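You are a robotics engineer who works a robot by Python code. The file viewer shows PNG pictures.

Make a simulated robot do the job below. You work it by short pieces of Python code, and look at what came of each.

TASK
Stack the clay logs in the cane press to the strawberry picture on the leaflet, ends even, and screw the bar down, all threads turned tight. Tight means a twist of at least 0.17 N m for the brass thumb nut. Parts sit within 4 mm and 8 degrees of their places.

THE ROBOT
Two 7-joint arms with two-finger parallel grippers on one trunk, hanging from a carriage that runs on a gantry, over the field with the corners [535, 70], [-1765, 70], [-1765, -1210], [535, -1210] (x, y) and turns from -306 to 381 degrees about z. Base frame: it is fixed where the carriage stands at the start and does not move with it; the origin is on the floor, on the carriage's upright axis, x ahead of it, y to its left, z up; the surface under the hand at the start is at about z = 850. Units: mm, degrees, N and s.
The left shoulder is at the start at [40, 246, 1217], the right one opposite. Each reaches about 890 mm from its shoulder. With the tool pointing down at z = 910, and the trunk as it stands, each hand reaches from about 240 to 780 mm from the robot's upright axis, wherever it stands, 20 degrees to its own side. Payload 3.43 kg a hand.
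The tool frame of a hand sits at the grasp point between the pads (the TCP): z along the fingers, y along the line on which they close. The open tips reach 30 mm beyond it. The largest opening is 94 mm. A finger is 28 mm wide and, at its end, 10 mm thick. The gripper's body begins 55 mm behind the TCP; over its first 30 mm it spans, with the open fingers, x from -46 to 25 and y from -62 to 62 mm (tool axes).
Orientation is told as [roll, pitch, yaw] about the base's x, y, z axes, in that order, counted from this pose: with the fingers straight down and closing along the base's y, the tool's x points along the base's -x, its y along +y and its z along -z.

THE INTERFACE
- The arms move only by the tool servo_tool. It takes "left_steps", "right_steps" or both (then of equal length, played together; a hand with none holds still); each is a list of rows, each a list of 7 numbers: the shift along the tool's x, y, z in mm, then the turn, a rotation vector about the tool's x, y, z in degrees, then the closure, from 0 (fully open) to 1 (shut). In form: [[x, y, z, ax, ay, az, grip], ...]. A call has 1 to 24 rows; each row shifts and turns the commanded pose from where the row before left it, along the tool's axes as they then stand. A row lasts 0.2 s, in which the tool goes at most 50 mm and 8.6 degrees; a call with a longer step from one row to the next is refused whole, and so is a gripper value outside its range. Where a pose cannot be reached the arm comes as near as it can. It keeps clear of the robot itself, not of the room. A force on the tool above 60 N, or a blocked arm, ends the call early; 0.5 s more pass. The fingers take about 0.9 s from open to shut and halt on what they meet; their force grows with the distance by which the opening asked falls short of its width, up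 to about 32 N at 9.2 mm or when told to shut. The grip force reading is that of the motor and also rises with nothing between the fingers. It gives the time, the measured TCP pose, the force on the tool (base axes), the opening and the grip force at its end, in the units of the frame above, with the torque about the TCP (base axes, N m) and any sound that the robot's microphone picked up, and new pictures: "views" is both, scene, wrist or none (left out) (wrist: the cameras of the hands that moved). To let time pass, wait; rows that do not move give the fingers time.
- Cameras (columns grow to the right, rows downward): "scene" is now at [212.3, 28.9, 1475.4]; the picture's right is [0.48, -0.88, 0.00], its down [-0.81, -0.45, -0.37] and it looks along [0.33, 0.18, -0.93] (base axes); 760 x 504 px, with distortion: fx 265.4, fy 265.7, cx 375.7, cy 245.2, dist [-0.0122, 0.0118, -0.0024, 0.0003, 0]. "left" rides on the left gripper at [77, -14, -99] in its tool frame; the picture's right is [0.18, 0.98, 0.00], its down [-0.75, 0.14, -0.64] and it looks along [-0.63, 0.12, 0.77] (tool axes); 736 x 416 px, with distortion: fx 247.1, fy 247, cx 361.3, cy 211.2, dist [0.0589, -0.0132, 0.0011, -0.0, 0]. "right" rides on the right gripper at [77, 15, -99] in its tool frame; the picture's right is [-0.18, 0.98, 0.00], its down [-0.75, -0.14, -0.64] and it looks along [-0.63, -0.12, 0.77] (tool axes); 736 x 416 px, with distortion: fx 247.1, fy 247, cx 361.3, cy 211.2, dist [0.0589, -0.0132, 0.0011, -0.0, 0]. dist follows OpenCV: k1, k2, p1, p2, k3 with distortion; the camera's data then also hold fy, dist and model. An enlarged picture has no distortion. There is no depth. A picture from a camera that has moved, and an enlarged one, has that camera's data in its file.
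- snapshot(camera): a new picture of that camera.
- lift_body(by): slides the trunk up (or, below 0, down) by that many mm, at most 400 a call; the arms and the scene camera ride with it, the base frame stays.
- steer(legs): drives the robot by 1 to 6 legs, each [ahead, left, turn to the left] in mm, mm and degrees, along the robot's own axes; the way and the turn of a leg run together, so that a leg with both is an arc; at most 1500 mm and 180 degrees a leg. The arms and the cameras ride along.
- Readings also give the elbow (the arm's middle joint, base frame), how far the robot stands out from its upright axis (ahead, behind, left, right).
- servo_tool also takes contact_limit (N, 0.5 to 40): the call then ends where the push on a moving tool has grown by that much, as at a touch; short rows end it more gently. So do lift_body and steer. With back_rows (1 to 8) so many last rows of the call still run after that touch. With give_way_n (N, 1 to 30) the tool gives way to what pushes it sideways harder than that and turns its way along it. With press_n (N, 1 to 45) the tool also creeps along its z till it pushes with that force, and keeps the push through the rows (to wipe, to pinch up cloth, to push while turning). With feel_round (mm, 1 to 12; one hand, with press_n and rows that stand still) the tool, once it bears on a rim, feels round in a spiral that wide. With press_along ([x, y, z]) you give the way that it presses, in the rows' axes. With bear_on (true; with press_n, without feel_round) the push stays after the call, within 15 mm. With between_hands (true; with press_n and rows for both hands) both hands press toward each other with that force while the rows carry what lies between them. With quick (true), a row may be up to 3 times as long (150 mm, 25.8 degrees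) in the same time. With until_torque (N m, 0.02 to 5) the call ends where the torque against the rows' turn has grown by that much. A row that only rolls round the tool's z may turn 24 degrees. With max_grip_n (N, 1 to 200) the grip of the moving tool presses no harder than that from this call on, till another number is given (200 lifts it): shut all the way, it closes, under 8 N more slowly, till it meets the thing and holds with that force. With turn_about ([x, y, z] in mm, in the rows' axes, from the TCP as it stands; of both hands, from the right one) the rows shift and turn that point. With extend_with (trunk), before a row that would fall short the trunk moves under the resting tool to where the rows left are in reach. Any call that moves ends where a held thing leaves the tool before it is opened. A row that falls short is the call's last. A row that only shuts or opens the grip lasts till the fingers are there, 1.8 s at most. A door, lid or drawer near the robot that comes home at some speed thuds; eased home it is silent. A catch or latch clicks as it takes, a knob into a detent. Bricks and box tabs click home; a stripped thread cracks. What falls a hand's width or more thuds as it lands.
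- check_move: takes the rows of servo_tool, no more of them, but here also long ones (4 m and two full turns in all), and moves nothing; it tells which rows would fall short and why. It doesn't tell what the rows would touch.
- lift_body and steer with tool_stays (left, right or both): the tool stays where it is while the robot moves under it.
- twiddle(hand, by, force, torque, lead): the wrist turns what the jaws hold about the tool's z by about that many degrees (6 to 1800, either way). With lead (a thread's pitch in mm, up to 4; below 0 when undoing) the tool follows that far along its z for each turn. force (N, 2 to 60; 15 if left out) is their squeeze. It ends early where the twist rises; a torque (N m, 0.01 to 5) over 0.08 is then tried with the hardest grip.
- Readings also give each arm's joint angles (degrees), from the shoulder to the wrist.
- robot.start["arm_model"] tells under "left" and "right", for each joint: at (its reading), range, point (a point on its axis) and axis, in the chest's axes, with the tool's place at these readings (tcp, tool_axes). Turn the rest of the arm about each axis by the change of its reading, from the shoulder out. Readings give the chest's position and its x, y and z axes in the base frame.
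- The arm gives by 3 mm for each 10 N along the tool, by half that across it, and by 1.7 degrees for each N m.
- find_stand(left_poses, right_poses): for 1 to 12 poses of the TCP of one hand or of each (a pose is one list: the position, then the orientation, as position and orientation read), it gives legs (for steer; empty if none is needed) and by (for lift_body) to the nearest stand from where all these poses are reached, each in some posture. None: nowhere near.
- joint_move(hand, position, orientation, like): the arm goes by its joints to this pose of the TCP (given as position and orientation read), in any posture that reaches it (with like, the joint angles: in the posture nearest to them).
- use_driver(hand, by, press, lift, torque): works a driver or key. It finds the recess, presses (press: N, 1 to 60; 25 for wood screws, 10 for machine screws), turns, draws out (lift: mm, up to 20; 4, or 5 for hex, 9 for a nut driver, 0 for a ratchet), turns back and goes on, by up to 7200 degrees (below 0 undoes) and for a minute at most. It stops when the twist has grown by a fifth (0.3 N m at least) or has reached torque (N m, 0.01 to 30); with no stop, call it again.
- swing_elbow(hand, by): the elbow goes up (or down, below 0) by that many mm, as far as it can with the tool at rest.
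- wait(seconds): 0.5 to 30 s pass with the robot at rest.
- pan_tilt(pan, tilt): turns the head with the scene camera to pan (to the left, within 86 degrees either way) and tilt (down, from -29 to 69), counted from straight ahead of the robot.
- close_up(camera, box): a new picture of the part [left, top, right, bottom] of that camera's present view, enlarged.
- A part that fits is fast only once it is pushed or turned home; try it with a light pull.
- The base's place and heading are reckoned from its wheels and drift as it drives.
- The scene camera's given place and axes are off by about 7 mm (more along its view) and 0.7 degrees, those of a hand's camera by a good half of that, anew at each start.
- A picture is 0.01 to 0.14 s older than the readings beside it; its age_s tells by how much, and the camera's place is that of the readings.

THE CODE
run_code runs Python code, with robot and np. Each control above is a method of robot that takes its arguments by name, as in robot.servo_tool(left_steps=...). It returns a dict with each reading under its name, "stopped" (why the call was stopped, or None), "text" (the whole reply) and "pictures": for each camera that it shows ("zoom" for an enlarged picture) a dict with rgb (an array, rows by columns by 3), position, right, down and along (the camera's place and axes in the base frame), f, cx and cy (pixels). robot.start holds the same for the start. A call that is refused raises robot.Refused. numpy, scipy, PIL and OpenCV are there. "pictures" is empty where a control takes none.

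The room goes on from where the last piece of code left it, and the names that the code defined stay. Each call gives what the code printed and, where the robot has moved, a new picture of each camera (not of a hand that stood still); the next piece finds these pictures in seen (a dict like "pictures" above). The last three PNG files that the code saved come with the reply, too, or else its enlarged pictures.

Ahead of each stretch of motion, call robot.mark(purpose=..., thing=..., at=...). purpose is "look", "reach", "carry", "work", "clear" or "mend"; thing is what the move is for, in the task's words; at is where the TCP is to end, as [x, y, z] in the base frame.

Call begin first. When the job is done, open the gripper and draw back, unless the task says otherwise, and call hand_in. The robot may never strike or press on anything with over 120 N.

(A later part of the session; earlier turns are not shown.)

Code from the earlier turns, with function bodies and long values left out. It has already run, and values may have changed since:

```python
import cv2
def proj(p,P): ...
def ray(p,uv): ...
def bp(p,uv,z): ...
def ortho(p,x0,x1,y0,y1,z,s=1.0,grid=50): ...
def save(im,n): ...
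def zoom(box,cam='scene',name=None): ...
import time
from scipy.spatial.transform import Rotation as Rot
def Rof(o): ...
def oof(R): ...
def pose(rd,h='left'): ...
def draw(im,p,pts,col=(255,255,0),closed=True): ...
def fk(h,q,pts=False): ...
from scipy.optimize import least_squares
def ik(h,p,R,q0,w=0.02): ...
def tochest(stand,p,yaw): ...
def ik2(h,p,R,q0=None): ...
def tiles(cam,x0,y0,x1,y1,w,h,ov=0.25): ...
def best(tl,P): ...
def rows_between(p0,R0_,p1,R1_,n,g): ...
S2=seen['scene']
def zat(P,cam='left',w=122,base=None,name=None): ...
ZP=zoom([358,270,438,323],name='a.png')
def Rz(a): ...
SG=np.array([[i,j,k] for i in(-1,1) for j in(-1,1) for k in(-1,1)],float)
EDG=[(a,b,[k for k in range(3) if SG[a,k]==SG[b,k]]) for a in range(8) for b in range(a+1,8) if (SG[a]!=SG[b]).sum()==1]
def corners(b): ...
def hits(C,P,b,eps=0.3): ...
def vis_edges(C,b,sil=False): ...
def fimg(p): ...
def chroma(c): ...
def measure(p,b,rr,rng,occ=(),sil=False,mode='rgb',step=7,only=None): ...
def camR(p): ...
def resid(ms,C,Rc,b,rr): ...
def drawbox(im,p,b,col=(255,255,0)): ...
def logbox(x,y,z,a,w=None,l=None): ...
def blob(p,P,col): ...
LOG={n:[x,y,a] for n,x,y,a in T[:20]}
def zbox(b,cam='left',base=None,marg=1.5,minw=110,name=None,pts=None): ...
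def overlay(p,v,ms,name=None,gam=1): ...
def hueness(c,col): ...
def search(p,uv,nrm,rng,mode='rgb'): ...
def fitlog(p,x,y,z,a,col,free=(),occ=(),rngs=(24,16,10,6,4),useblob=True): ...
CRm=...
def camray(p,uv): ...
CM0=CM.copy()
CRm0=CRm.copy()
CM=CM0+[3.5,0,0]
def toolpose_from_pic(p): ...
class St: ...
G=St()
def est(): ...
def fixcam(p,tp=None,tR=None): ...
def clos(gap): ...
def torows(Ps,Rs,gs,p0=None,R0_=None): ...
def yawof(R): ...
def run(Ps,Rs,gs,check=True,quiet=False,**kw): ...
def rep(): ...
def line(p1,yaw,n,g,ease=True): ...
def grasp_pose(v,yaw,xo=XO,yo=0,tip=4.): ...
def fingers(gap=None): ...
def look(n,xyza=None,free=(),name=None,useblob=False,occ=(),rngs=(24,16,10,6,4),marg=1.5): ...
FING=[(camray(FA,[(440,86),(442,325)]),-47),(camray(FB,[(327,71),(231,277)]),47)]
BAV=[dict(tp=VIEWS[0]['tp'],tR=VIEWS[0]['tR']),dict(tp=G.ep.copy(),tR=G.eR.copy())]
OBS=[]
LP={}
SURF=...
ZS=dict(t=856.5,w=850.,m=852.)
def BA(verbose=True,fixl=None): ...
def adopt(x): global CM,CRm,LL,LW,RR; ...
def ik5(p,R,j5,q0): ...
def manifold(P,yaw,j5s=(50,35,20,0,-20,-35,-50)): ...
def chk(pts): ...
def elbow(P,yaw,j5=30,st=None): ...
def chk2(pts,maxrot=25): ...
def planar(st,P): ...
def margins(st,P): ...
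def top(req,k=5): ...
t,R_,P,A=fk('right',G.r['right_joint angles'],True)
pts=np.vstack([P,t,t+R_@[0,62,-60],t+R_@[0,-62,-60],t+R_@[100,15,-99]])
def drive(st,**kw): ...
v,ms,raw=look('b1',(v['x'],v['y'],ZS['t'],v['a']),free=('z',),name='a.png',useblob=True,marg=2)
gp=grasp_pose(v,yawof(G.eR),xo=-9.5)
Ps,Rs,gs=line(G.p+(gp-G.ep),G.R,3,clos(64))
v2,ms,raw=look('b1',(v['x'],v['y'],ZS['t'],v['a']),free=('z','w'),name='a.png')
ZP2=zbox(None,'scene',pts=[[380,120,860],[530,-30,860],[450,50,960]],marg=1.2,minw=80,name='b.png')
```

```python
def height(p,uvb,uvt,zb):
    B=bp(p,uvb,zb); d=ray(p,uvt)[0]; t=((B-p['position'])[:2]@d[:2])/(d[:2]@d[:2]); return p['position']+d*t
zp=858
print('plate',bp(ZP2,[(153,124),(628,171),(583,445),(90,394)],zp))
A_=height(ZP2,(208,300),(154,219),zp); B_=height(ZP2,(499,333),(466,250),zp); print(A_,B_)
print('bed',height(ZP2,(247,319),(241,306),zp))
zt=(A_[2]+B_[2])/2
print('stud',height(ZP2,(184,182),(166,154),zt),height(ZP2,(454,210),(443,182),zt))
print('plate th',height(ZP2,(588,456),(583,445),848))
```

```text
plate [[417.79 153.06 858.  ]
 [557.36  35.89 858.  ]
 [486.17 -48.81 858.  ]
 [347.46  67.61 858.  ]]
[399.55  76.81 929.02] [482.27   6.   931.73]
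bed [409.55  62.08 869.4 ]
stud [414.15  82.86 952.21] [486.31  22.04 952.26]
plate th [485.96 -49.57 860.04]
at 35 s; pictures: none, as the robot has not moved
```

```python
def smooth(t): t=np.clip(t,0,1); return t*t*(3-2*t)
def transfer(p1,yaw1,g,zc=None,up=30,down=0,g0=None,vmax=42,rmax=7.8,mid=None,gfrac=0.15):
    """flowing path: rise, cross at height zc, sink to p1; yaw turns on the way"""
    p0=G.p.copy(); p1=np.array(p1,float); y0=G.yaw if hasattr(G,'yaw') else yawof(G.R)
    way=[p0,p0+[0,0,up]]+[np.array(m,float) for m in (mid or [])]+([p1+[0,0,down]] if down else [])+[p1]
    # round the corners (Chaikin)
    W=np.array(way)
    for it in range(4):
        N=[W[0]]
        for i in range(len(W)-1):
            a,b=W[i],W[i+1]; L=np.linalg.norm(b-a)+1e-9; c=min(0.25,(22/2**it)/L) if it==0 else 0.25
            if it==0: c=min(0.45,25/L)
            if i>0: N.append(a+(b-a)*c)
            if i<len(W)-2: N.append(b-(b-a)*c)
        N.append(W[-1]); W=np.array(N)
    s=np.r_[0,np.cumsum(np.linalg.norm(np.diff(W,axis=0),axis=1))]; S=np.linspace(0,s[-1],400)
    P=np.stack([np.interp(S,s,W[:,k]) for k in range(3)],1)
    h=np.r_[0,np.cumsum(np.linalg.norm(np.diff(P[:,:2],axis=0),axis=1))]; u=np.clip((h/max(h[-1],1e-6)-0.02)/0.96,0,1); Y=y0+(yaw1-y0)*u
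    ds=np.diff(S); edge=np.minimum(S,s[-1]-S)[1:]; vv=np.minimum(vmax,np.sqrt(8**2+2*16*edge))
    tt=np.r_[0,np.cumsum(np.maximum(ds/vv,np.abs(np.diff(Y))/rmax))]; n=int(np.ceil(tt[-1])); tk=np.arange(1,n+1)/n*tt[-1]
    Ps=[np.array([np.interp(t,tt,P[:,k]) for k in range(3)]) for t in tk]; Ys=np.interp(tk,tt,Y); U=np.interp(tk,tt,u)
    gs=[g if (g0 is None or q>gfrac) else g0 for q in U]
    return Ps,[Rof([0,0,y]) for y in Ys],gs,yaw1
def go(path,**kw):
    Ps,Rs,gs,yaw1=path
    if len(Ps)>24:
        k=len(Ps)//2; run(Ps[:k],Rs[:k],gs[:k],quiet=True,**kw); rd=run(Ps[k:],Rs[k:],gs[k:],**kw)
    else: rd=run(Ps,Rs,gs,**kw)
    G.yaw=yaw1; return rd
G.yaw=yawof(G.R)
PC=np.array([449.5,51.,869]); PA=-40.1
U=Rz(PA)[:,0]; 
tgt=PC+U*(-25); tgt[2]=1003
path=transfer(tgt,PA,1.0,up=45,mid=[[200,50,985],[330,60,1005]])
print(len(path[0]),np.array(path[0]).round())
robot.mark(purpose="carry",thing="blue clay log",at=[float(t) for t in PC+U*(-39)+[0,0,34]])
go(path)
```

```text
16 [[ -52.   41.  901.]
 [ -35.   41.  926.]
 [   0.   43.  939.]
 [  36.   44.  949.]
 [  71.   45.  957.]
 [ 106.   47.  964.]
 [ 142.   48.  972.]
 [ 177.   49.  980.]
 [ 212.   51.  986.]
 [ 247.   54.  992.]
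 [ 282.   56.  998.]
 [ 318.   59. 1002.]
 [ 353.   62. 1004.]
 [ 388.   64. 1004.]
 [ 417.   66. 1003.]
 [ 430.   67. 1003.]]
t 38.2 cmd [ 430.4   67.1 1003. ] read-cmd [-2.   0.8  0.1] pic-cmd [-0.9  0.7 -0.3] rot [-0.11  0.14 -0.23] F [-0.5, -0.5, -1.0] gap 53.3 8.9 q [30.3, -1.4, -2.6, 67.4, 0.1, -97.9, -93.7] chest 1450.8
at 38 s; pictures: scene, left
```

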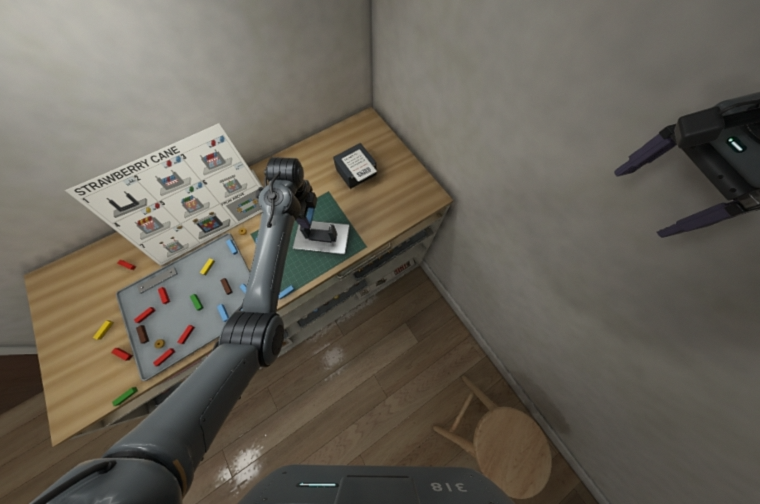

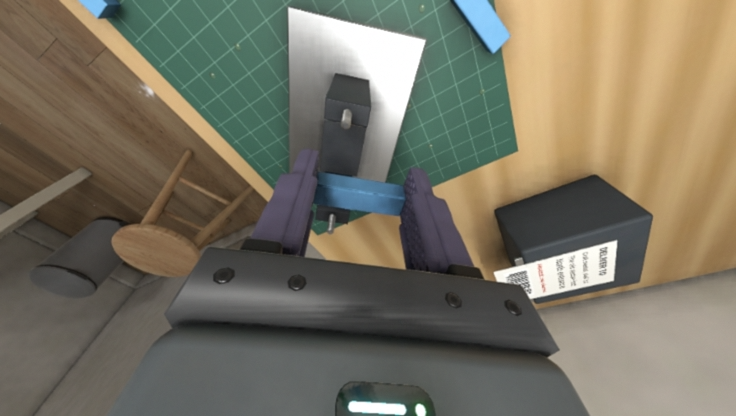

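```python
PM=dict(x=449.5,y=51.,a=-40.1,zp=858.,pl=90.5,pw=55.,pt=10.,uo=47.4,hu=7.1,hv=14.8,zt=930.,bu=38.2,bv=20.3,zb=869.,zs=952.,rs=2.6)
def pboxes(m):
    R=Rz(m['a']); c=np.array([m['x'],m['y'],0]); B=lambda u,z0,z1,hu,hv:(c+R[:,0]*u+[0,0,(z0+z1)/2],R,np.array([hu,hv,(z1-z0)/2]))
    return dict(plate=B(0,m['zp']-m['pt'],m['zp'],m['pl'],m['pw']),A=B(-m['uo'],m['zp'],m['zt'],m['hu'],m['hv']),B=B(m['uo'],m['zp'],m['zt'],m['hu'],m['hv']),bed=B(0,m['zp'],m['zb'],m['bu'],m['bv']),
        sA=B(-m['uo'],m['zt'],m['zs'],m['rs'],m['rs']),sB=B(m['uo'],m['zt'],m['zs'],m['rs'],m['rs']))
def drawpress(p,m,name=None,gam=0.7,mss=(),extra=()):
    im=(255*(p['rgb']/255.)**gam).astype(np.uint8)
    for k,b in pboxes(m).items(): drawbox(im,p,b,(255,255,0) if k[0]!='s' else (0,255,255))
    for b in extra: drawbox(im,p,b,(255,128,0))
    for ms in mss:
        for e in ms:
            for q in e[3]: cv2.circle(im,tuple(int(t) for t in np.round(q)),1,(255,0,255),-1)
    if name: save(im,name)
    return im
W1=[zoom([255,0,455,113],'left'),zoom([270,60,410,139],'left'),zoom([270,115,410,194],'left'),zoom([270,170,410,249],'left')]
PV=[dict(tp=G.ep.copy(),tR=G.eR.copy(),pics=W1,occ=fingers())]
save((255*(W1[1]['rgb']/255.)**0.6).astype(np.uint8),'a.png'); drawpress(fixcam(W1[1]),PM,'b.png'); drawpress(fixcam(W1[3]),PM,'c.png')
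```

```text
at 38 s; pictures: a.png, b.png, c.png
```

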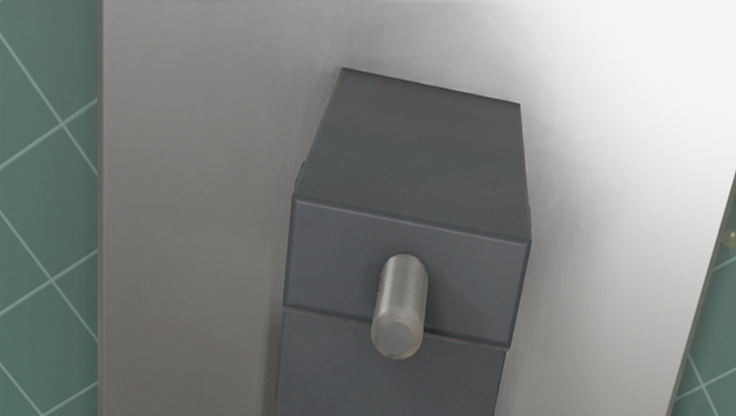

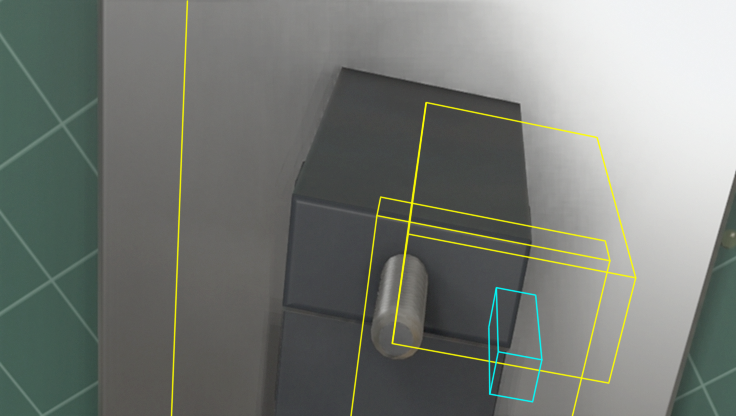

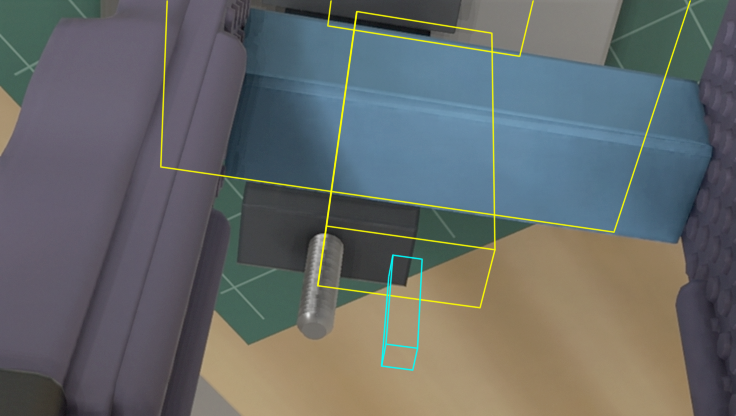

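```python
def ppt(m,u,v,z): R=Rz(m['a']); return np.array([m['x'],m['y'],0])+R[:,0]*u+R[:,1]*v+[0,0,z]
def Pn(m,key):
    k,su,sv,lev=key
    if k=='plate': return ppt(m,su*m['pl'],sv*m['pw'],m['zp'])
    if k=='bed': return ppt(m,su*m['bu'],sv*m['bv'],m['zb'] if lev else m['zp'])
    c=-m['uo'] if k[-1]=='A' else m['uo']
    if k[0]=='s': return ppt(m,c,0,m['zs'])
    return ppt(m,c+su*m['hu'],sv*m['hv'],m['zt'] if lev else m['zp'])
PTS=[(fixcam(W1[1]),None,[(('A',-1,-1,0),(342,68)),(('A',-1,1,0),(520,103)),(('A',-1,-1,1),(293,194)),(('A',-1,1,1),(531,241)),(('A',1,-1,1),(282,305)),(('A',1,1,1),(510,347)),(('sA',0,0,1),(396,338))]),
 (fixcam(W1[3]),None,[(('B',1,-1,1),(237,262)),(('B',1,1,1),(407,286)),(('sB',0,0,1),(314,328))]),
 (ZP,0,[(('plate',-1,1,1),(196,31)),(('plate',1,1,1),(690,225)),(('plate',-1,-1,1),(73,324)),(('bed',-1,1,1),(300,168)),(('bed',1,1,1),(514,254)),(('bed',1,-1,1),(473,369)),(('bed',-1,-1,1),(256,283)),
   (('A',-1,1,1),(254,123)),(('A',1,1,1),(297,139)),(('A',1,-1,1),(262,225)),(('A',-1,-1,1),(219,209)),(('B',-1,1,1),(538,236)),(('B',1,1,1),(581,253)),(('B',1,-1,1),(550,342)),(('B',-1,-1,1),(506,326)),(('sA',0,0,1),(260,160)),(('sB',0,0,1),(553,278))]),
 (ZP2,1,[(('plate',-1,1,1),(153,124)),(('plate',1,1,1),(628,171)),(('plate',1,-1,1),(583,445)),(('plate',-1,-1,1),(90,394)),(('A',-1,1,1),(173,140)),(('A',1,1,1),(212,143)),(('A',1,-1,1),(194,222)),(('A',-1,-1,1),(154,219)),
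   (('B',-1,1,1),(443,167)),(('B',1,1,1),(482,170)),(('B',1,-1,1),(466,250)),(('B',-1,-1,1),(425,248)),(('sA',0,0,1),(166,154)),(('sB',0,0,1),(443,182)),(('bed',-1,1,1),(262,207)),(('bed',-1,-1,1),(241,306)),(('bed',1,-1,1),(450,324)),(('A',-1,-1,0),(208,300)),(('B',1,-1,0),(499,333))])]
KS=['x','y','a','zp','pl','pw','uo','hu','hv','zt','bu','bv','zb','zs']
def offcam(p,e):
    q=dict(p); Rc=Rot.from_rotvec(np.radians(e[3:])).as_matrix()@camR(p); q['position']=p['position']+e[:3]; q['right'],q['down'],q['along']=Rc.T; return q
def f(x):
    m={**PM,**dict(zip(KS,x))}; n=len(KS); out=[[(m['zp']-857)/2]]
    for p,i,pts in PTS:
        if i is not None: e=x[n+6*i:n+6*i+6]; p=offcam(p,e); out+=[e[:3]/10,e[3:]/0.8]
        out.append((proj(p,np.array([Pn(m,k) for k,_ in pts]))-np.array([u for _,u in pts])).ravel()/1.5)
    return np.concatenate(out)
s=least_squares(f,np.r_[[PM[k] for k in KS],np.zeros(12)]); PM.update(zip(KS,map(float,s.x))); SE=s.x[len(KS):].reshape(2,6)
print({k:round(v,2) for k,v in PM.items()},SE,s.cost)
drawpress(fixcam(W1[0]),PM,'a.png'); drawpress(fixcam(W1[2]),PM,'b.png'); drawpress(offcam(ZP2,SE[1]),PM,'c.png')
```

```text
{'x': 438.04, 'y': 41.91, 'a': -40.04, 'zp': 856.41, 'pl': 90.18, 'pw': 54.56, 'pt': 10.0, 'uo': 46.85, 'hu': 6.96, 'hv': 15.0, 'zt': 930.73, 'bu': 38.04, 'bv': 20.05, 'zb': 869.66, 'zs': 951.93, 'rs': 2.6} [[ 0.56 -3.93 -3.55 -0.26  0.64  0.3 ]
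 [ 2.4   0.52 -3.39 -0.53  1.    0.16]] 25.755780259136433
at 38 s; pictures: a.png, b.png, c.png
```

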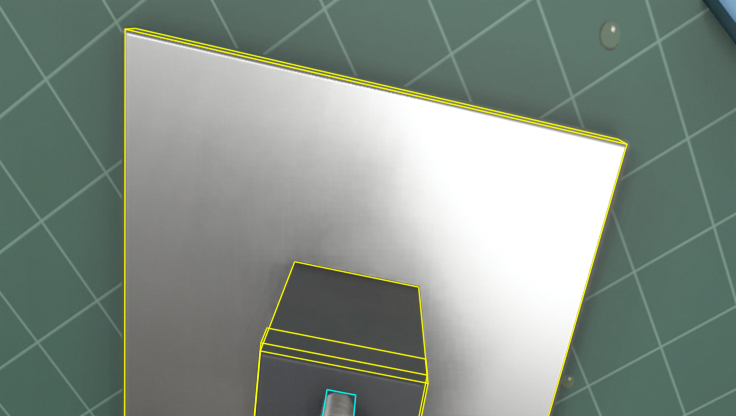

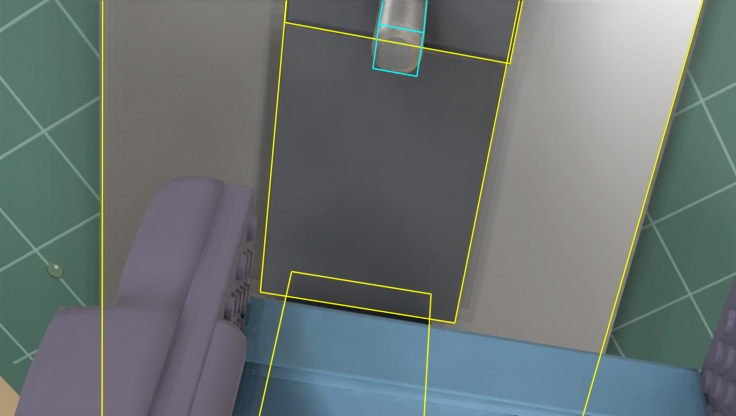

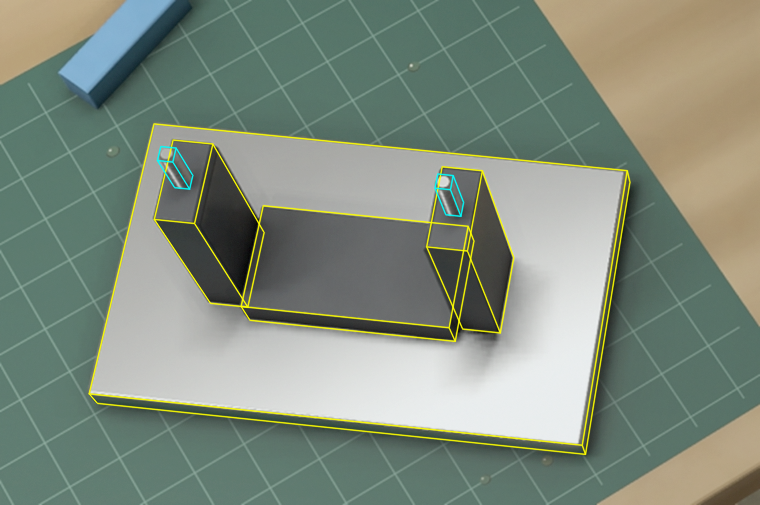

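```python
LW,LL,RR=14.8,54.3,1.0
def inhand(col,xo,zo,name=None,freez=True):
    raw=zbox((G.ep+G.eR@[xo,0,zo],G.eR,np.array([8,28,8.])),base=fixcam(G.base),marg=1.4)
    p=fixcam(raw,np.zeros(3),np.eye(3))  # picture in the tool frame
    gap=G.r['left_finger_gap']
    occ=[(np.array([0,s*(gap/2+6.5),-12.]),np.eye(3),np.array([13.5,5,42.])) for s in(-1,1)]
    t=np.array([xo,0,zo,0,0.])
    bx=lambda t:(t[:3],Rot.from_euler('zx',[t[3],t[4]],degrees=True).as_matrix(),np.array([LW/2,LL/2,LW/2]))
    for rng in(20,10,6,4):
        ms=measure(p,bx(t),RR,rng,occ,True,col)
        f=lambda t:np.r_[resid(ms,p['position'],camR(p),bx(t),RR),0.02*(t[0]-xo),0.3*t[1],(0.6 if freez else 10)*(t[2]-zo),0.1*t[3],0.3*t[4]]
        s=least_squares(f,t,loss='soft_l1',f_scale=0.15); t=s.x
    if name:
        im=(255*(p['rgb']/255.)**0.7).astype(np.uint8); drawbox(im,p,bx(t))
        for m in ms:
            for q in m[3]: cv2.circle(im,tuple(int(a) for a in np.round(q)),1,(255,0,255),-1)
        save(im,name)
    print('in hand',t,round(float(np.median(np.abs(s.fun))),3),[len(m[1]) for m in ms]); return t
def heldbox(h): return (G.ep+G.eR@h[:3],G.eR,np.array([LW/2,LL/2,LW/2]))
PLACED=[]
def press_meas(p,m,rng,occ):
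    B=pboxes(m); out={}
    studs=[(b[0],b[1],b[2]+[1,1,1]) for k,b in B.items() if k[0]=='s']
    for k in('plate','A','B','bed'):
        oc=list(occ)+studs+[(b[0],b[1],b[2]-0.7) for j,b in B.items() if j!=k and j[0]!='s']+[b for b,_ in PLACED]
        only=[i for i,(a,c,_) in enumerate(EDG) if SG[a,2]==1 and SG[c,2]==1] if k in('plate','bed') else None
        out[k]=measure(p,B[k],0.3,rng,oc,k!='plate' and k!='bed',only=only,step=9)
    return out
def fitpress(occ,free=('x','y','a'),name=None,dz=True,rngs=(12,6,3),pics=None,m0=None):
    m=dict(m0 or PM); base=fixcam(G.base)
    if pics is None:
        pics=[zbox(pboxes(m)['A'],base=base,marg=1.5,minw=150),zbox(None,base=base,pts=np.r_[corners(pboxes(m)['B']),[ppt(m,0,0,m['zb'])]],marg=1.3,minw=150),
              zbox(None,base=base,pts=[ppt(m,su*90,sv*55,m['zp']) for su in(-1,0.3) for sv in(-1,1)],marg=1.1)]
    ps=[fixcam(p) for p in pics]; x=np.r_[[m[k] for k in free],0.]; m00=dict(m)
    def mk(x):
        mm={**m00,**dict(zip(free,x))}
        for k in('zp','zt','zb','zs'): mm[k]+=x[-1]
        return mm
    for rng in rngs:
        MS=[press_meas(p,mk(x),rng,occ) for p in ps]
        def f(x):
            B=pboxes(mk(x)); return np.concatenate([resid(ms,p['position'],camR(p),B[k],0.3)*(0.5 if k=='plate' else 1) for p,M in zip(ps,MS) for k,ms in M.items()]+[[x[-1]*(0.3 if dz else 30)]])
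        s=least_squares(f,x,loss='cauchy',f_scale=0.15); x=s.x
    m={k:float(v) for k,v in mk(x).items()}
    print('press',{k:round(m[k],2) for k in free},'dz',round(x[-1],2),'res',round(float(np.median(np.abs(s.fun))),3),len(s.fun))
    if name:
        for i,(p,M) in enumerate(zip(ps,MS)):
            if i<len(name): drawpress(p,m,name[i],mss=M.values())
    return m,pics,MS
h=inhand('b',-9.5,26.7,'a.png')
m,pics,MS=fitpress(fingers()+[heldbox(h)],pics=W1)
PM=m
PITCH=15.5
def slot(m,row,i,du=0,dz=0): return ppt(m,(i-2)*PITCH+du,0,m['zb']+LW/2+row*LW+dz)
def tool_for(m,P,h):
    R=Rof([0,0,m['a']]); return P-R@h[:3]
tgt=tool_for(PM,slot(PM,0,0,5,20),h)-(G.ep-G.p)
Ps,Rs,gs=line(tgt,PM['a']+0.2,6,1.0)
# go sideways first, then down
t=np.arange(1,8)/7; P0=G.p.copy()
Ps=[np.r_[P0[:2]+(tgt-P0)[:2]*smooth(s*2.3),P0[2]+(tgt-P0)[2]*smooth(s)] for s in t]
print(np.array(Ps))
robot.mark(purpose="carry",thing="blue clay log",at=[float(a) for a in tool_for(PM,slot(PM,0,0),h)])
run(Ps,[Rs[-1]]*7,[1.0]*7); G.yaw=yawof(G.R)
h=inhand('b',h[0],h[2])
m,pics,MS=fitpress(fingers()+[heldbox(h)],name=['a.png','b.png','c.png'])
```

```text
in hand [-9.17  0.44 26.21  1.33  1.57] 0.052 [40, 11, 5, 40, 1]
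press {'x': 437.55, 'y': 42.27, 'a': -40.02} dz 1.97 res 0.076 349
[[425.67  66.27 998.7 ]
 [416.83  64.7  987.61]
 [411.78  63.8  972.44]
 [411.77  63.8  955.92]
 [411.77  63.8  940.75]
 [411.77  63.8  929.66]
 [411.77  63.8  925.36]]
t 40.1 cmd [411.8  63.8 925.4] read-cmd [-0.5  0.7  0.2] pic-cmd [-0.   0.6  1.3] rot [-0.13  0.22  0.06] F [1.2, -0.5, -0.3] gap 53.3 8.5 q [28.2, -0.6, -1.4, 58.5, -1.1, -86.8, -93.4] chest 1450.8
in hand [-8.81  0.31 25.75  0.09  0.1 ] 0.046 [34, 4, 5, 5, 8, 7]
press {'x': 438.65, 'y': 41.61, 'a': -40.05} dz -1.25 res 0.146 287
at 40 s; pictures: scene, left, a.png, b.png, c.png
```

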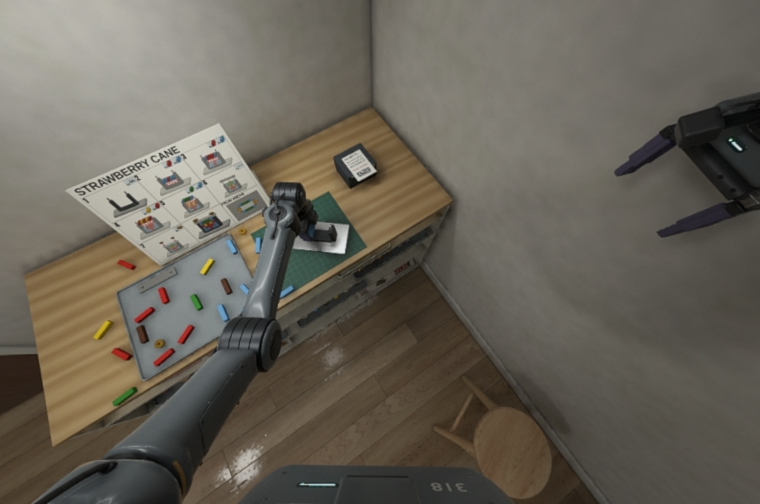

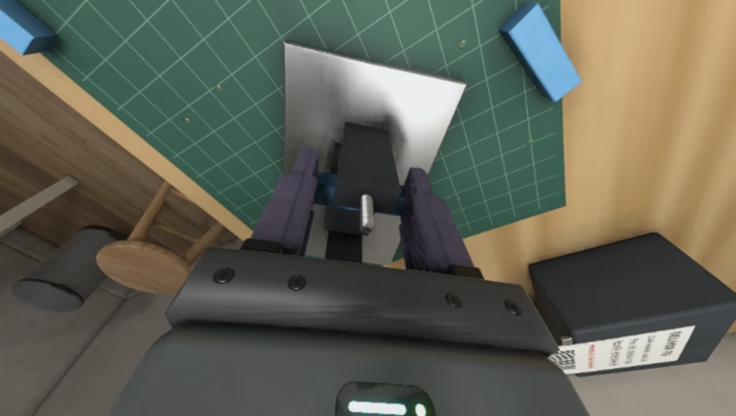

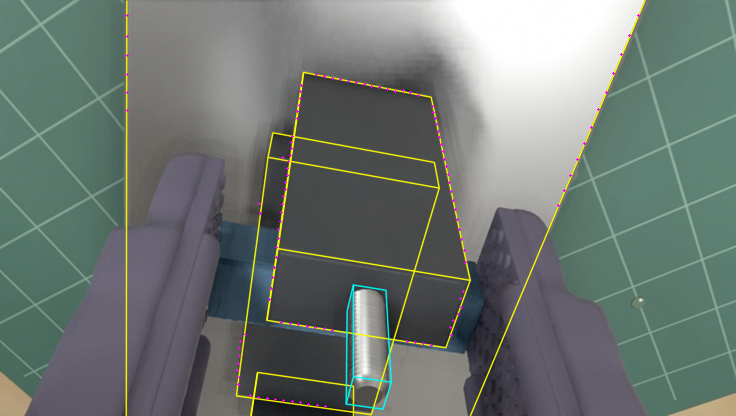

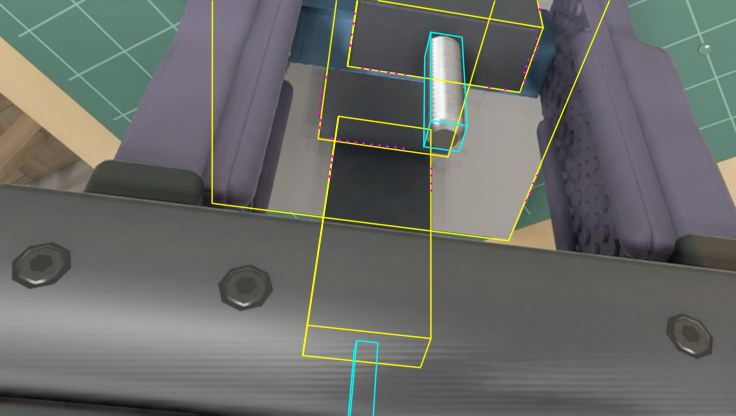

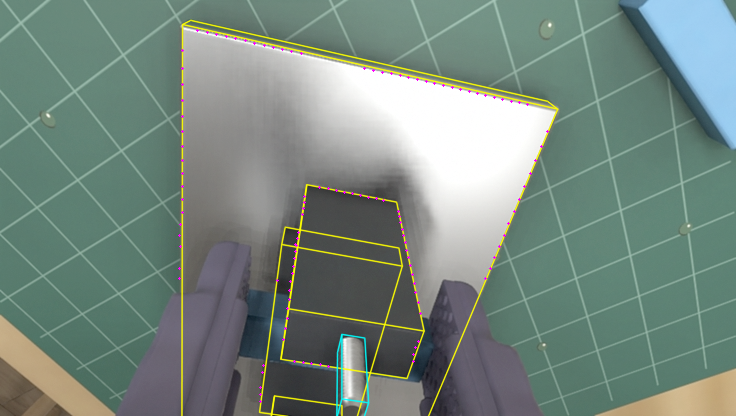

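```python
PV.append(dict(tp=G.ep.copy(),tR=G.eR.copy(),pics=pics,occ=fingers()+[heldbox(h)]))
PV[0]['occ']=PV[0]['occ']+[(PV[0]['tp']+PV[0]['tR']@np.array([-9.3,0,26.4]),PV[0]['tR'],np.array([LW/2,LL/2,LW/2]))]
PV[0]['m']=dict(PM); PV[1]['m']=dict(m)
for vw in PV: vw['MS']=[press_meas(fixcam(p,vw['tp'],vw['tR']),vw['m'],4,vw['occ']) for p in vw['pics']]
m_=dict(PM); m_.update(x=438.04,y=41.91,a=-40.04,zp=856.41,zt=930.73,zb=869.66,zs=951.93)
SV=[dict(p=p,e=e,MS=press_meas(offcam(p,e),m_,3,[])) for p,e in((ZP,SE[0]),(ZP2,SE[1]))]
KS=['x','y','a','zp','pl','pw','uo','hu','hv','zt','bu','bv','zb']
def rob(e): return np.sign(e)*np.sqrt(np.log1p(e*e))
def BA2():
    names=sorted({o[1] for o in OBS}); VS=BAV+PV; nv=len(VS)
    x0=np.r_[CM-CM0,np.degrees(Rot.from_matrix(CRm@CRm0.T).as_rotvec()),LW,LL,RR,ZS['t'],ZS['w'],ZS['m'],13.6,np.zeros(6*nv),np.concatenate([LP[n] for n in names]),[PM[k] for k in KS],SV[0]['e'],SV[1]['e']]
    j0=13+6*nv+3*len(names)
    def f(x):
        cm=CM0+x[:3]; cr=Rot.from_rotvec(np.radians(x[3:6])).as_matrix()@CRm0; w,l,rr=x[6:9]; zs=dict(zip('twm',x[9:12])); hx=x[12]
        out=[x[:3]/4,x[3:6]/0.5,[(rr-1)/0.2,(l-54.3)/0.5]]
        for d,yy in FING:
            for k,sx in((0,1),(1,-1)):
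                e=np.array([sx*hx,yy*46.85/47,30])-cm; dd=cr@d[k]; out.append((e-dd*(e@dd))/0.3)
        cams=[]
        for i,vw in enumerate(VS):
            e=x[13+6*i:19+6*i]; out+=[e[:3]/0.45,e[3:]/0.08]
            R=Rot.from_rotvec(np.radians(e[3:])).as_matrix()@vw['tR']; cams.append((vw['tp']+e[:3]+R@cm,R@cr))
        for vi,n,ms in OBS:
            j=13+6*nv+3*names.index(n); b=logbox(x[j],x[j+1],zs[SURF[n]],x[j+2],w,l)
            out.append(rob(resid(ms,*cams[vi],b,rr)/0.15)*0.4)
        B=pboxes({**PM,**dict(zip(KS,x[j0:j0+len(KS)]))})
        for i,vw in enumerate(PV):
            for M in vw['MS']:
                for k,ms in M.items(): out.append(rob(resid(ms,*cams[len(BAV)+i],B[k],0.3)/0.15)*0.4)
        for i,sv in enumerate(SV):
            e=x[j0+len(KS)+6*i:][:6]; p=offcam(sv['p'],e); out+=[e[:3]/10,e[3:]/0.8]
            for k,ms in sv['MS'].items(): out.append(rob(resid(ms,p['position'],camR(p),B[k],0.3)/0.25)*0.4)
        return np.concatenate(out)
    s=least_squares(f,x0,max_nfev=25); x=s.x; sd=np.sqrt(np.diag(np.linalg.inv(s.jac.T@s.jac)))
    print('mount',x[:6],'+-',sd[:6]); print('w l rr',x[6:9],sd[6:9],'z',x[9:12],sd[9:12],'hx',x[12],'cost',s.cost)
    print('views',x[13:13+6*nv].reshape(-1,6))
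    mm={**PM,**dict(zip(KS,map(float,x[j0:j0+len(KS)])))}; print({k:(round(mm[k],2),round(float(e),2)) for k,e in zip(KS,sd[j0:])})
    return x,mm
t0=time.time(); xb,mb=BA2(); print(time.time()-t0)
```

```text
mount [ 2.76 -0.55 -0.5  -0.07  0.32 -0.21] +- [0.38 0.34 0.46 0.05 0.1  0.17]
w l rr [14.85 54.37  0.63] [0.09 0.21 0.13] z [857.79 853.09 852.52] [0.92 0.98 1.02] hx 13.518367360469314 cost 114.98636387584898
views [[-0.03  0.46 -0.21 -0.03  0.04 -0.02]
 [-0.03  0.18 -0.28 -0.01 -0.03  0.08]
 [ 0.05 -0.64  0.49  0.06  0.07 -0.04]
 [ 0.35 -0.15  0.1  -0.05  0.05 -0.02]
 [-0.35  0.16 -0.08 -0.02 -0.01  0.01]]
{'x': (438.02, 0.72), 'y': (41.97, 0.57), 'a': (-39.95, 0.18), 'zp': (857.93, 1.45), 'pl': (89.31, 0.58), 'pw': (54.21, 0.35), 'uo': (46.61, 0.33), 'hu': (7.23, 0.11), 'hv': (15.09, 0.1), 'zt': (931.22, 1.06), 'bu': (38.04, 0.27), 'bv': (19.99, 0.13), 'zb': (870.28, 1.37)}
35.8961238861084
at 40 s; pictures: none, as the robot has not moved
```

```python
adopt(xb); PM=mb; PM['zs']=PM['zt']+21.2; PITCH=15.4
h=inhand('b',-9.3,26.4,freez=False)
m,pics,MS=fitpress(fingers()+[heldbox(h)],pics=pics)
h=np.array([-9.3,0.3,26.4,0,0])
tgt=tool_for(m,slot(m,0,0,0.2,-1.5),h)-(G.ep-G.p); print(tgt-G.p)
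P0=G.p.copy(); t=np.arange(1,6)/5
Ps=[np.r_[P0[:2]+(tgt-P0)[:2]*smooth(s*1.6),P0[2]+(tgt-P0)[2]*(1-(1-s)**1.5)] for s in t]
Rn=Rz(m['a']-yawof(G.eR))@G.R
run(Ps,[Rn]*5,[1.0]*5,contact_limit=3)
print(G.r['text'][:400])
m2,pics,MS=fitpress(fingers()+[heldbox(h)],name=['a.png'])
def inpress(m,P): return Rz(m['a']).T@(np.array(P)-[m['x'],m['y'],m['zb']])
print('log in press',inpress(m2,G.ep+G.eR@h[:3]))
```

```text
in hand [-9.14  0.42 26.4   0.16  0.52] 0.069 [33, 11, 1, 6, 8, 2]
press {'x': 438.41, 'y': 41.81, 'a': -39.95} dz -0.0 res 0.046 290
[ -3.88   2.77 -23.53]
STOPPED: stopped in row 5 (left hand): the force on the tool changed by as much as was asked; the commanded pose now lies on the row's line, as far along as the tool got
t 41.9 cmd [407.5  67.8 904.7] read-cmd [0. 0. 0.] pic-cmd [ 0.7 -1.9 -1.3] rot [ 0.02 -0.02  0.04] F [0.8, -0.9, -0.7] gap 53.3 9.1 q [29.0, -1.1, -1.0, 53.8, 4.4, -83.0, -98.9] chest 1450.3
clock: 41.9
left_position: [407.5, 67.8, 904.7]
left_orientation: [-0.2, 0.0, -39.8]
left_ft_force: [0.8, -0.9, -0.7]
left_moment: [0.0, 0.0, -0.01]
left_finger_gap: 53.3
left_finger_force: 9.1
left_joint angles: [29.0, -1.1, -1.0, 53.8, 4.4, -83.0, -98.9]
left_elbow: [208.6, -225.4, 1170.1]
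right_position: [837.9, -412.8, 1391.8]
right_orientation: [-0.2, 0.3, -18.9]
right_ft_force: [0.1, -0.4, -
press {'x': 438.92, 'y': 41.57, 'a': -40.19} dz -0.74 res 0.096 267
log in press [-30.74  -0.42   8.09]
at 42 s; pictures: scene, left, a.png
```

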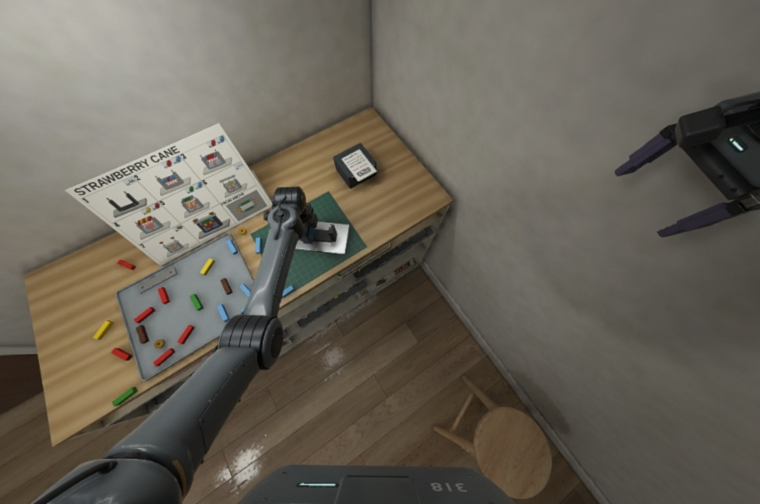

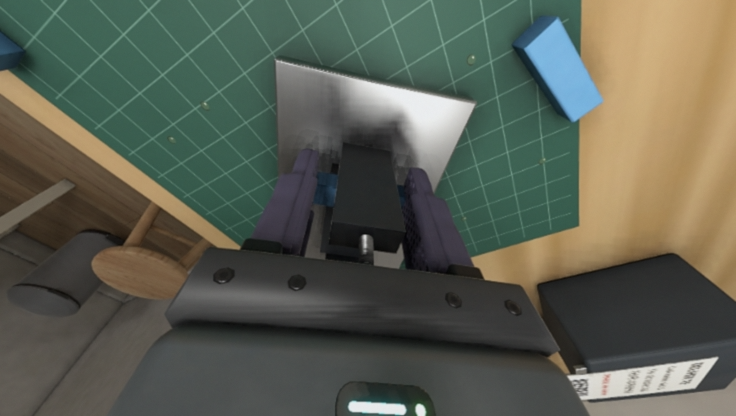

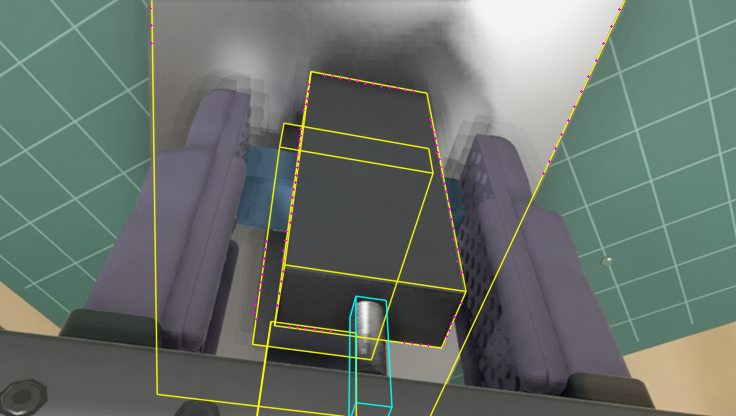

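```python
def reg_placed(m,h,col):
    P=G.ep+G.eR@h[:3]; q=inpress(m,P); return dict(u=float(q[0]),v=float(q[1]),a=0.,col=col)
STACK={}   # (row,i) -> pose in press frame
def stackbox(m,row,d): return (ppt(m,d['u'],d['v'],m['zb']+LW/2+row*LW),Rz(m['a']+90+d['a']),np.array([LL/2,LW/2,LW/2]))
def upd_placed(m):
    PLACED[:]=[(stackbox(m,k[0],d),k) for k,d in STACK.items()]
STACK[(0,0)]=reg_placed(m2,h,'b'); upd_placed(m2)
MAP={n:[x-3,y-11,a] for n,(x,y,a) in LOG.items()}
MAP.update(b2=[54.5,-16,89.6],b3=[145.5,5.3,103.2],b4=[135,-50,172.4],r2=[-86,142.5,89.7],r3=[-155,115,11.2],y1=[-276,142,34.1],g2=[-4,63.5,94.1],g3=[243,31,122],b8=[420,180,20])
ZC=1000.
def reach(n,yaw_ref,xo,gap=66,release=True,z=None,yo=0,thing=None,hov=24,mids=()):
    x,y,a=MAP[n]; yaw=yaw_ref+(a-90-yaw_ref+90)%180-90
    v=dict(x=x,y=y,z=ZS[SURF[n]] if z is None else z,a=a); gp=grasp_pose(v,yaw,xo,yo); hp=gp+[0,0,hov]
    G.tgt=dict(n=n,xo=xo,yo=yo,gap=gap,v=v)
    G.yaw=G.yaw+(yawof(G.R)-G.yaw+180)%360-180
    nm=thing or {'b':'blue','r':'red','y':'yellow','g':'green'}[n[0]]+' clay log'; G.thing0=getattr(G,'thing','blue clay log'); G.thing=nm
    if release:
        robot.mark(purpose="clear",thing=G.thing0,at=[float(G.p[0]),float(G.p[1]),ZC])
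        run([G.p.copy()],[G.R],[clos(62)],quiet=True)
    d=hp[:2]-G.p[:2]; L=np.linalg.norm(d); d/=L
    path=transfer(hp,yaw,clos(gap),up=ZC-G.p[2],down=30,mid=[[*(G.p[:2]+d*min(95,L*0.6)),ZC]]+list(mids),g0=G.g)
    robot.mark(purpose="reach",thing=nm,at=[float(t) for t in gp])
    go(path)
    return see()
def see(name='a.png',useblob=True):
    t=G.tgt; v=t['v']
    v,ms,raw=look(t['n'],(v['x'],v['y'],v['z'],v['a']),free=(),name=name,useblob=useblob,marg=2.2)
    vz,_,_=fitlog(fixcam(raw),v['x'],v['y'],v['z'],v['a'],t['n'][0],('z',),fingers(),rngs=(8,6,5,4),useblob=False)
    t['v']=v; t['vz']=vz; t['ms']=ms
    print('in tool',G.eR.T@(np.array([v['x'],v['y'],v['z']])-G.ep),'dyaw',round((v['a']-90-yawof(G.eR)+90)%180-90,2),'free z',round(vz['z'],2))
    return v
v=reach('b2',0,9)
```

```text
t 46.2 cmd [ 63.5 -16.1 908.4] read-cmd [ 0.2  0.7 -0.3] pic-cmd [ 0.9 -0.3  0.3] rot [ 0.25 -0.33 -0.35] F [-0.7, -0.8, 0.8] gap 66.5 0.1 q [-3.6, -2.6, 36.7, 97.3, 9.0, -92.7, -102.9] chest 1450.3
b2 {'x': 54.84, 'y': -16.77, 'z': 857.79, 'a': 89.91, 'w': 14.85, 'l': 54.37} 0.106 [10, 40, 4, 40, 10, 5]
in tool [ 9.48 -1.25 50.53] dyaw 0.65 free z 859.38
at 46 s; pictures: scene, left, a.png
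```

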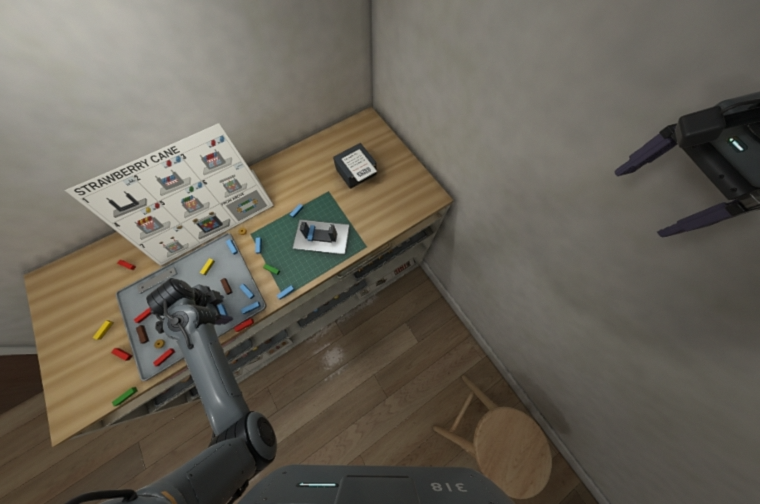

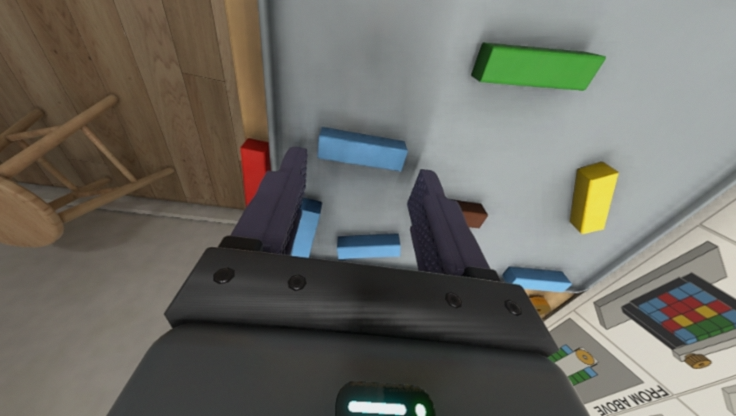

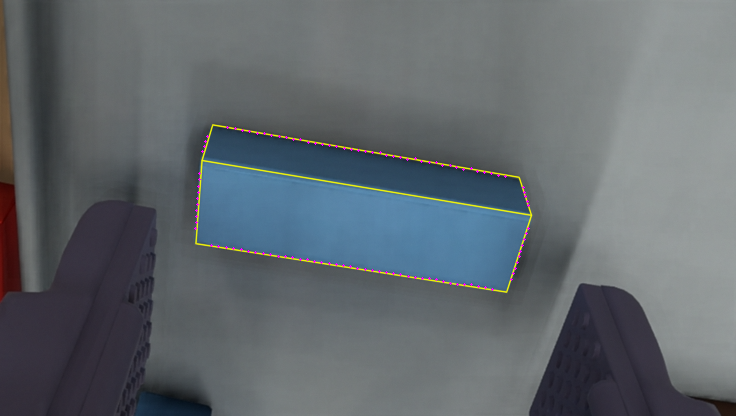

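```python
def sync():
    G.p,G.R=G.ep.copy(),G.eR.copy(); G.yaw=G.yaw+(yawof(G.R)-G.yaw+180)%360-180
def grasp(tip=4.,gap=None):
    t=G.tgt; v=t['v']; sync(); yaw=G.yaw+(v['a']-90-G.yaw+90)%180-90
    gp=grasp_pose(v,yaw,t['xo'],t['yo'],tip); P0=G.p.copy(); d=gp-P0
    assert np.linalg.norm(d[:2])<12 and abs(yaw-G.yaw)<8,(d,yaw-G.yaw)
    ss=np.array([0.3,0.68,0.92,1]) if np.linalg.norm(d[:2])>2.5 else np.array([0.4,0.85,1])
    Ps=[np.r_[P0[:2]+d[:2]*min(1,s/0.38),P0[2]+d[2]*s] for s in ss]; R=Rof([0,0,yaw]); g=clos(gap or t['gap'])
    robot.mark(purpose="reach",thing=G.thing,at=[float(a) for a in gp])
    run(Ps+[Ps[-1]],[R]*(len(Ps)+1),[g]*len(Ps)+[1.0],max_grip_n=10); G.yaw=yaw
    zo=G.ep[2]-v['z']; G.col=t['n'][0]
    G.h=inhand(G.col,t['xo'],zo,name='h.png')
    assert 52<G.r['left_finger_gap']<55.5
def carry(row,i,du=None,above=None,mids=None):
    sync(); h=G.h.copy(); h[1]=0.3; G.row,G.i=row,i
    du=(4 if i==0 else -1.5 if i==4 else 3) if du is None else du
    above=(19 if i>0 else 17) if above is None else above
    tp=tool_for(PM,slot(PM,row,i,du,above),h); d=tp[:2]-G.p[:2]; L=np.linalg.norm(d); d/=L
    top=tool_for(PM,slot(PM,row,np.clip(i,0.5,3.5),0,0),h)[:2]
    yaw=G.yaw+(PM['a']-G.yaw+180)%360-180
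    mid=(mids or [])+[[*(top-d*min(110,L*0.62)),ZC],[*top,ZC]]
    path=transfer(tp,yaw,1.0,up=40,mid=mid)
    robot.mark(purpose="carry",thing=G.thing,at=[float(a) for a in tool_for(PM,slot(PM,row,i),h)])
    go(path); survey()
def fit_stack(m,keys,occ,name=None,pic=None):
    """measure the placed logs (press frame)"""
    base=fixcam(G.base); out={}
    pts=np.concatenate([corners(stackbox(m,k[0],STACK[k])) for k in keys])
    p=fixcam(pic or zbox(None,base=base,pts=pts,marg=1.35,minw=130)); B=pboxes(m); allms=[]
    for k in keys:
        d=dict(STACK[k]); oc=list(occ)+[B[j] for j in('A','B','sA','sB')]+[(lambda b:(b[0],b[1],b[2]-0.8))(stackbox(m,j[0],STACK[j])) for j in STACK if j!=k]
        x=np.array([d['u'],d['v'],d['a']]); x0=x.copy(); bx=lambda x:stackbox(m,k[0],dict(u=x[0],v=x[1],a=x[2]))
        for rng in(9,6,4):
            ms=measure(p,bx(x),RR,rng,oc,True,d['col'],step=5)
            s=least_squares(lambda x:np.r_[resid(ms,p['position'],camR(p),bx(x),RR),0.15*(x-x0)],x,loss='soft_l1',f_scale=0.15); x=s.x
        out[k]=x; allms.append(ms); print('  log',k,d['col'],'u,v,a',x,'was',x0,[len(e[1]) for e in ms])
    if name:
        drawpress(p,m,name,mss=allms,extra=[stackbox(m,k[0],dict(u=x[0],v=x[1],a=x[2])) for k,x in out.items()])
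        save((255*(p['rgb']/255.)**0.7).astype(np.uint8),'raw.png')
    return out
def survey():
    G.h=inhand(G.col,G.h[0],G.h[2],freez=False); upd_placed(PM)
    occ=fingers()+[heldbox(G.h)]
    G.m,G.pics,_=fitpress(occ,name=['a.png'])
    keys=[k for k in STACK if k[0]==G.row] or [k for k in STACK if k[0]==G.row-1]
    if keys: G.fs=fit_stack(G.m,keys,occ,'b.png')
    print('held log in press',inpress(G.m,G.ep+G.eR@G.h[:3]),'yaw err',round(yawof(G.eR)-G.m['a'],2))
ZS['t']=858.2
G.tgt['v']['z']=ZS['t']; see(useblob=False)
grasp(); carry(0,1)
```

```text
b2 {'x': 54.65, 'y': -16.77, 'z': 858.2, 'a': 89.92, 'w': 14.85, 'l': 54.37} 0.083 [10, 40, 4, 40, 10, 5]
in tool [ 9.67 -1.24 50.12] dyaw 0.67 free z 859.33
t 48.5 cmd [ 63.7 -16.8 884.8] read-cmd [0.7 0.4 0.6] pic-cmd [1.1 0.2 0.3] rot [-0.   -0.02  0.05] F [1.3, 0.3, 2.6] gap 53.5 9.6 q [-3.4, -2.7, 36.7, 93.6, 8.9, -89.3, -101.9] chest 1450.3
in hand [10.11  0.17 25.73  0.28 -0.17] 0.053 [37, 7, 4, 8, 35, 7]
t 51.6 cmd [436.1  43.2 922.4] read-cmd [ 0.  -0.2 -4.3] pic-cmd [-0.2  0.8 -4.9] rot [-0.21  0.36  0.12] F [-0.7, -0.2, -1.5] gap 53.3 9.0 q [28.1, -2.6, -4.8, 57.2, 3.4, -85.8, -93.9] chest 1450.5
in hand [10.06  0.33 25.74 -0.03 -0.17] 0.066 [40, 11, 10, 8, 9, 3]
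press {'x': 438.66, 'y': 42.23, 'a': -40.02} dz 0.17 res 0.054 333
  log (0, 0) b u,v,a [-30.44  -0.47   0.48] was [-30.74  -0.42   0.  ] [26, 8, 8, 8]
held log in press [-12.99  -0.61  21.67] yaw err 0.19
at 52 s; pictures: scene, left, a.png, b.png, raw.png
```

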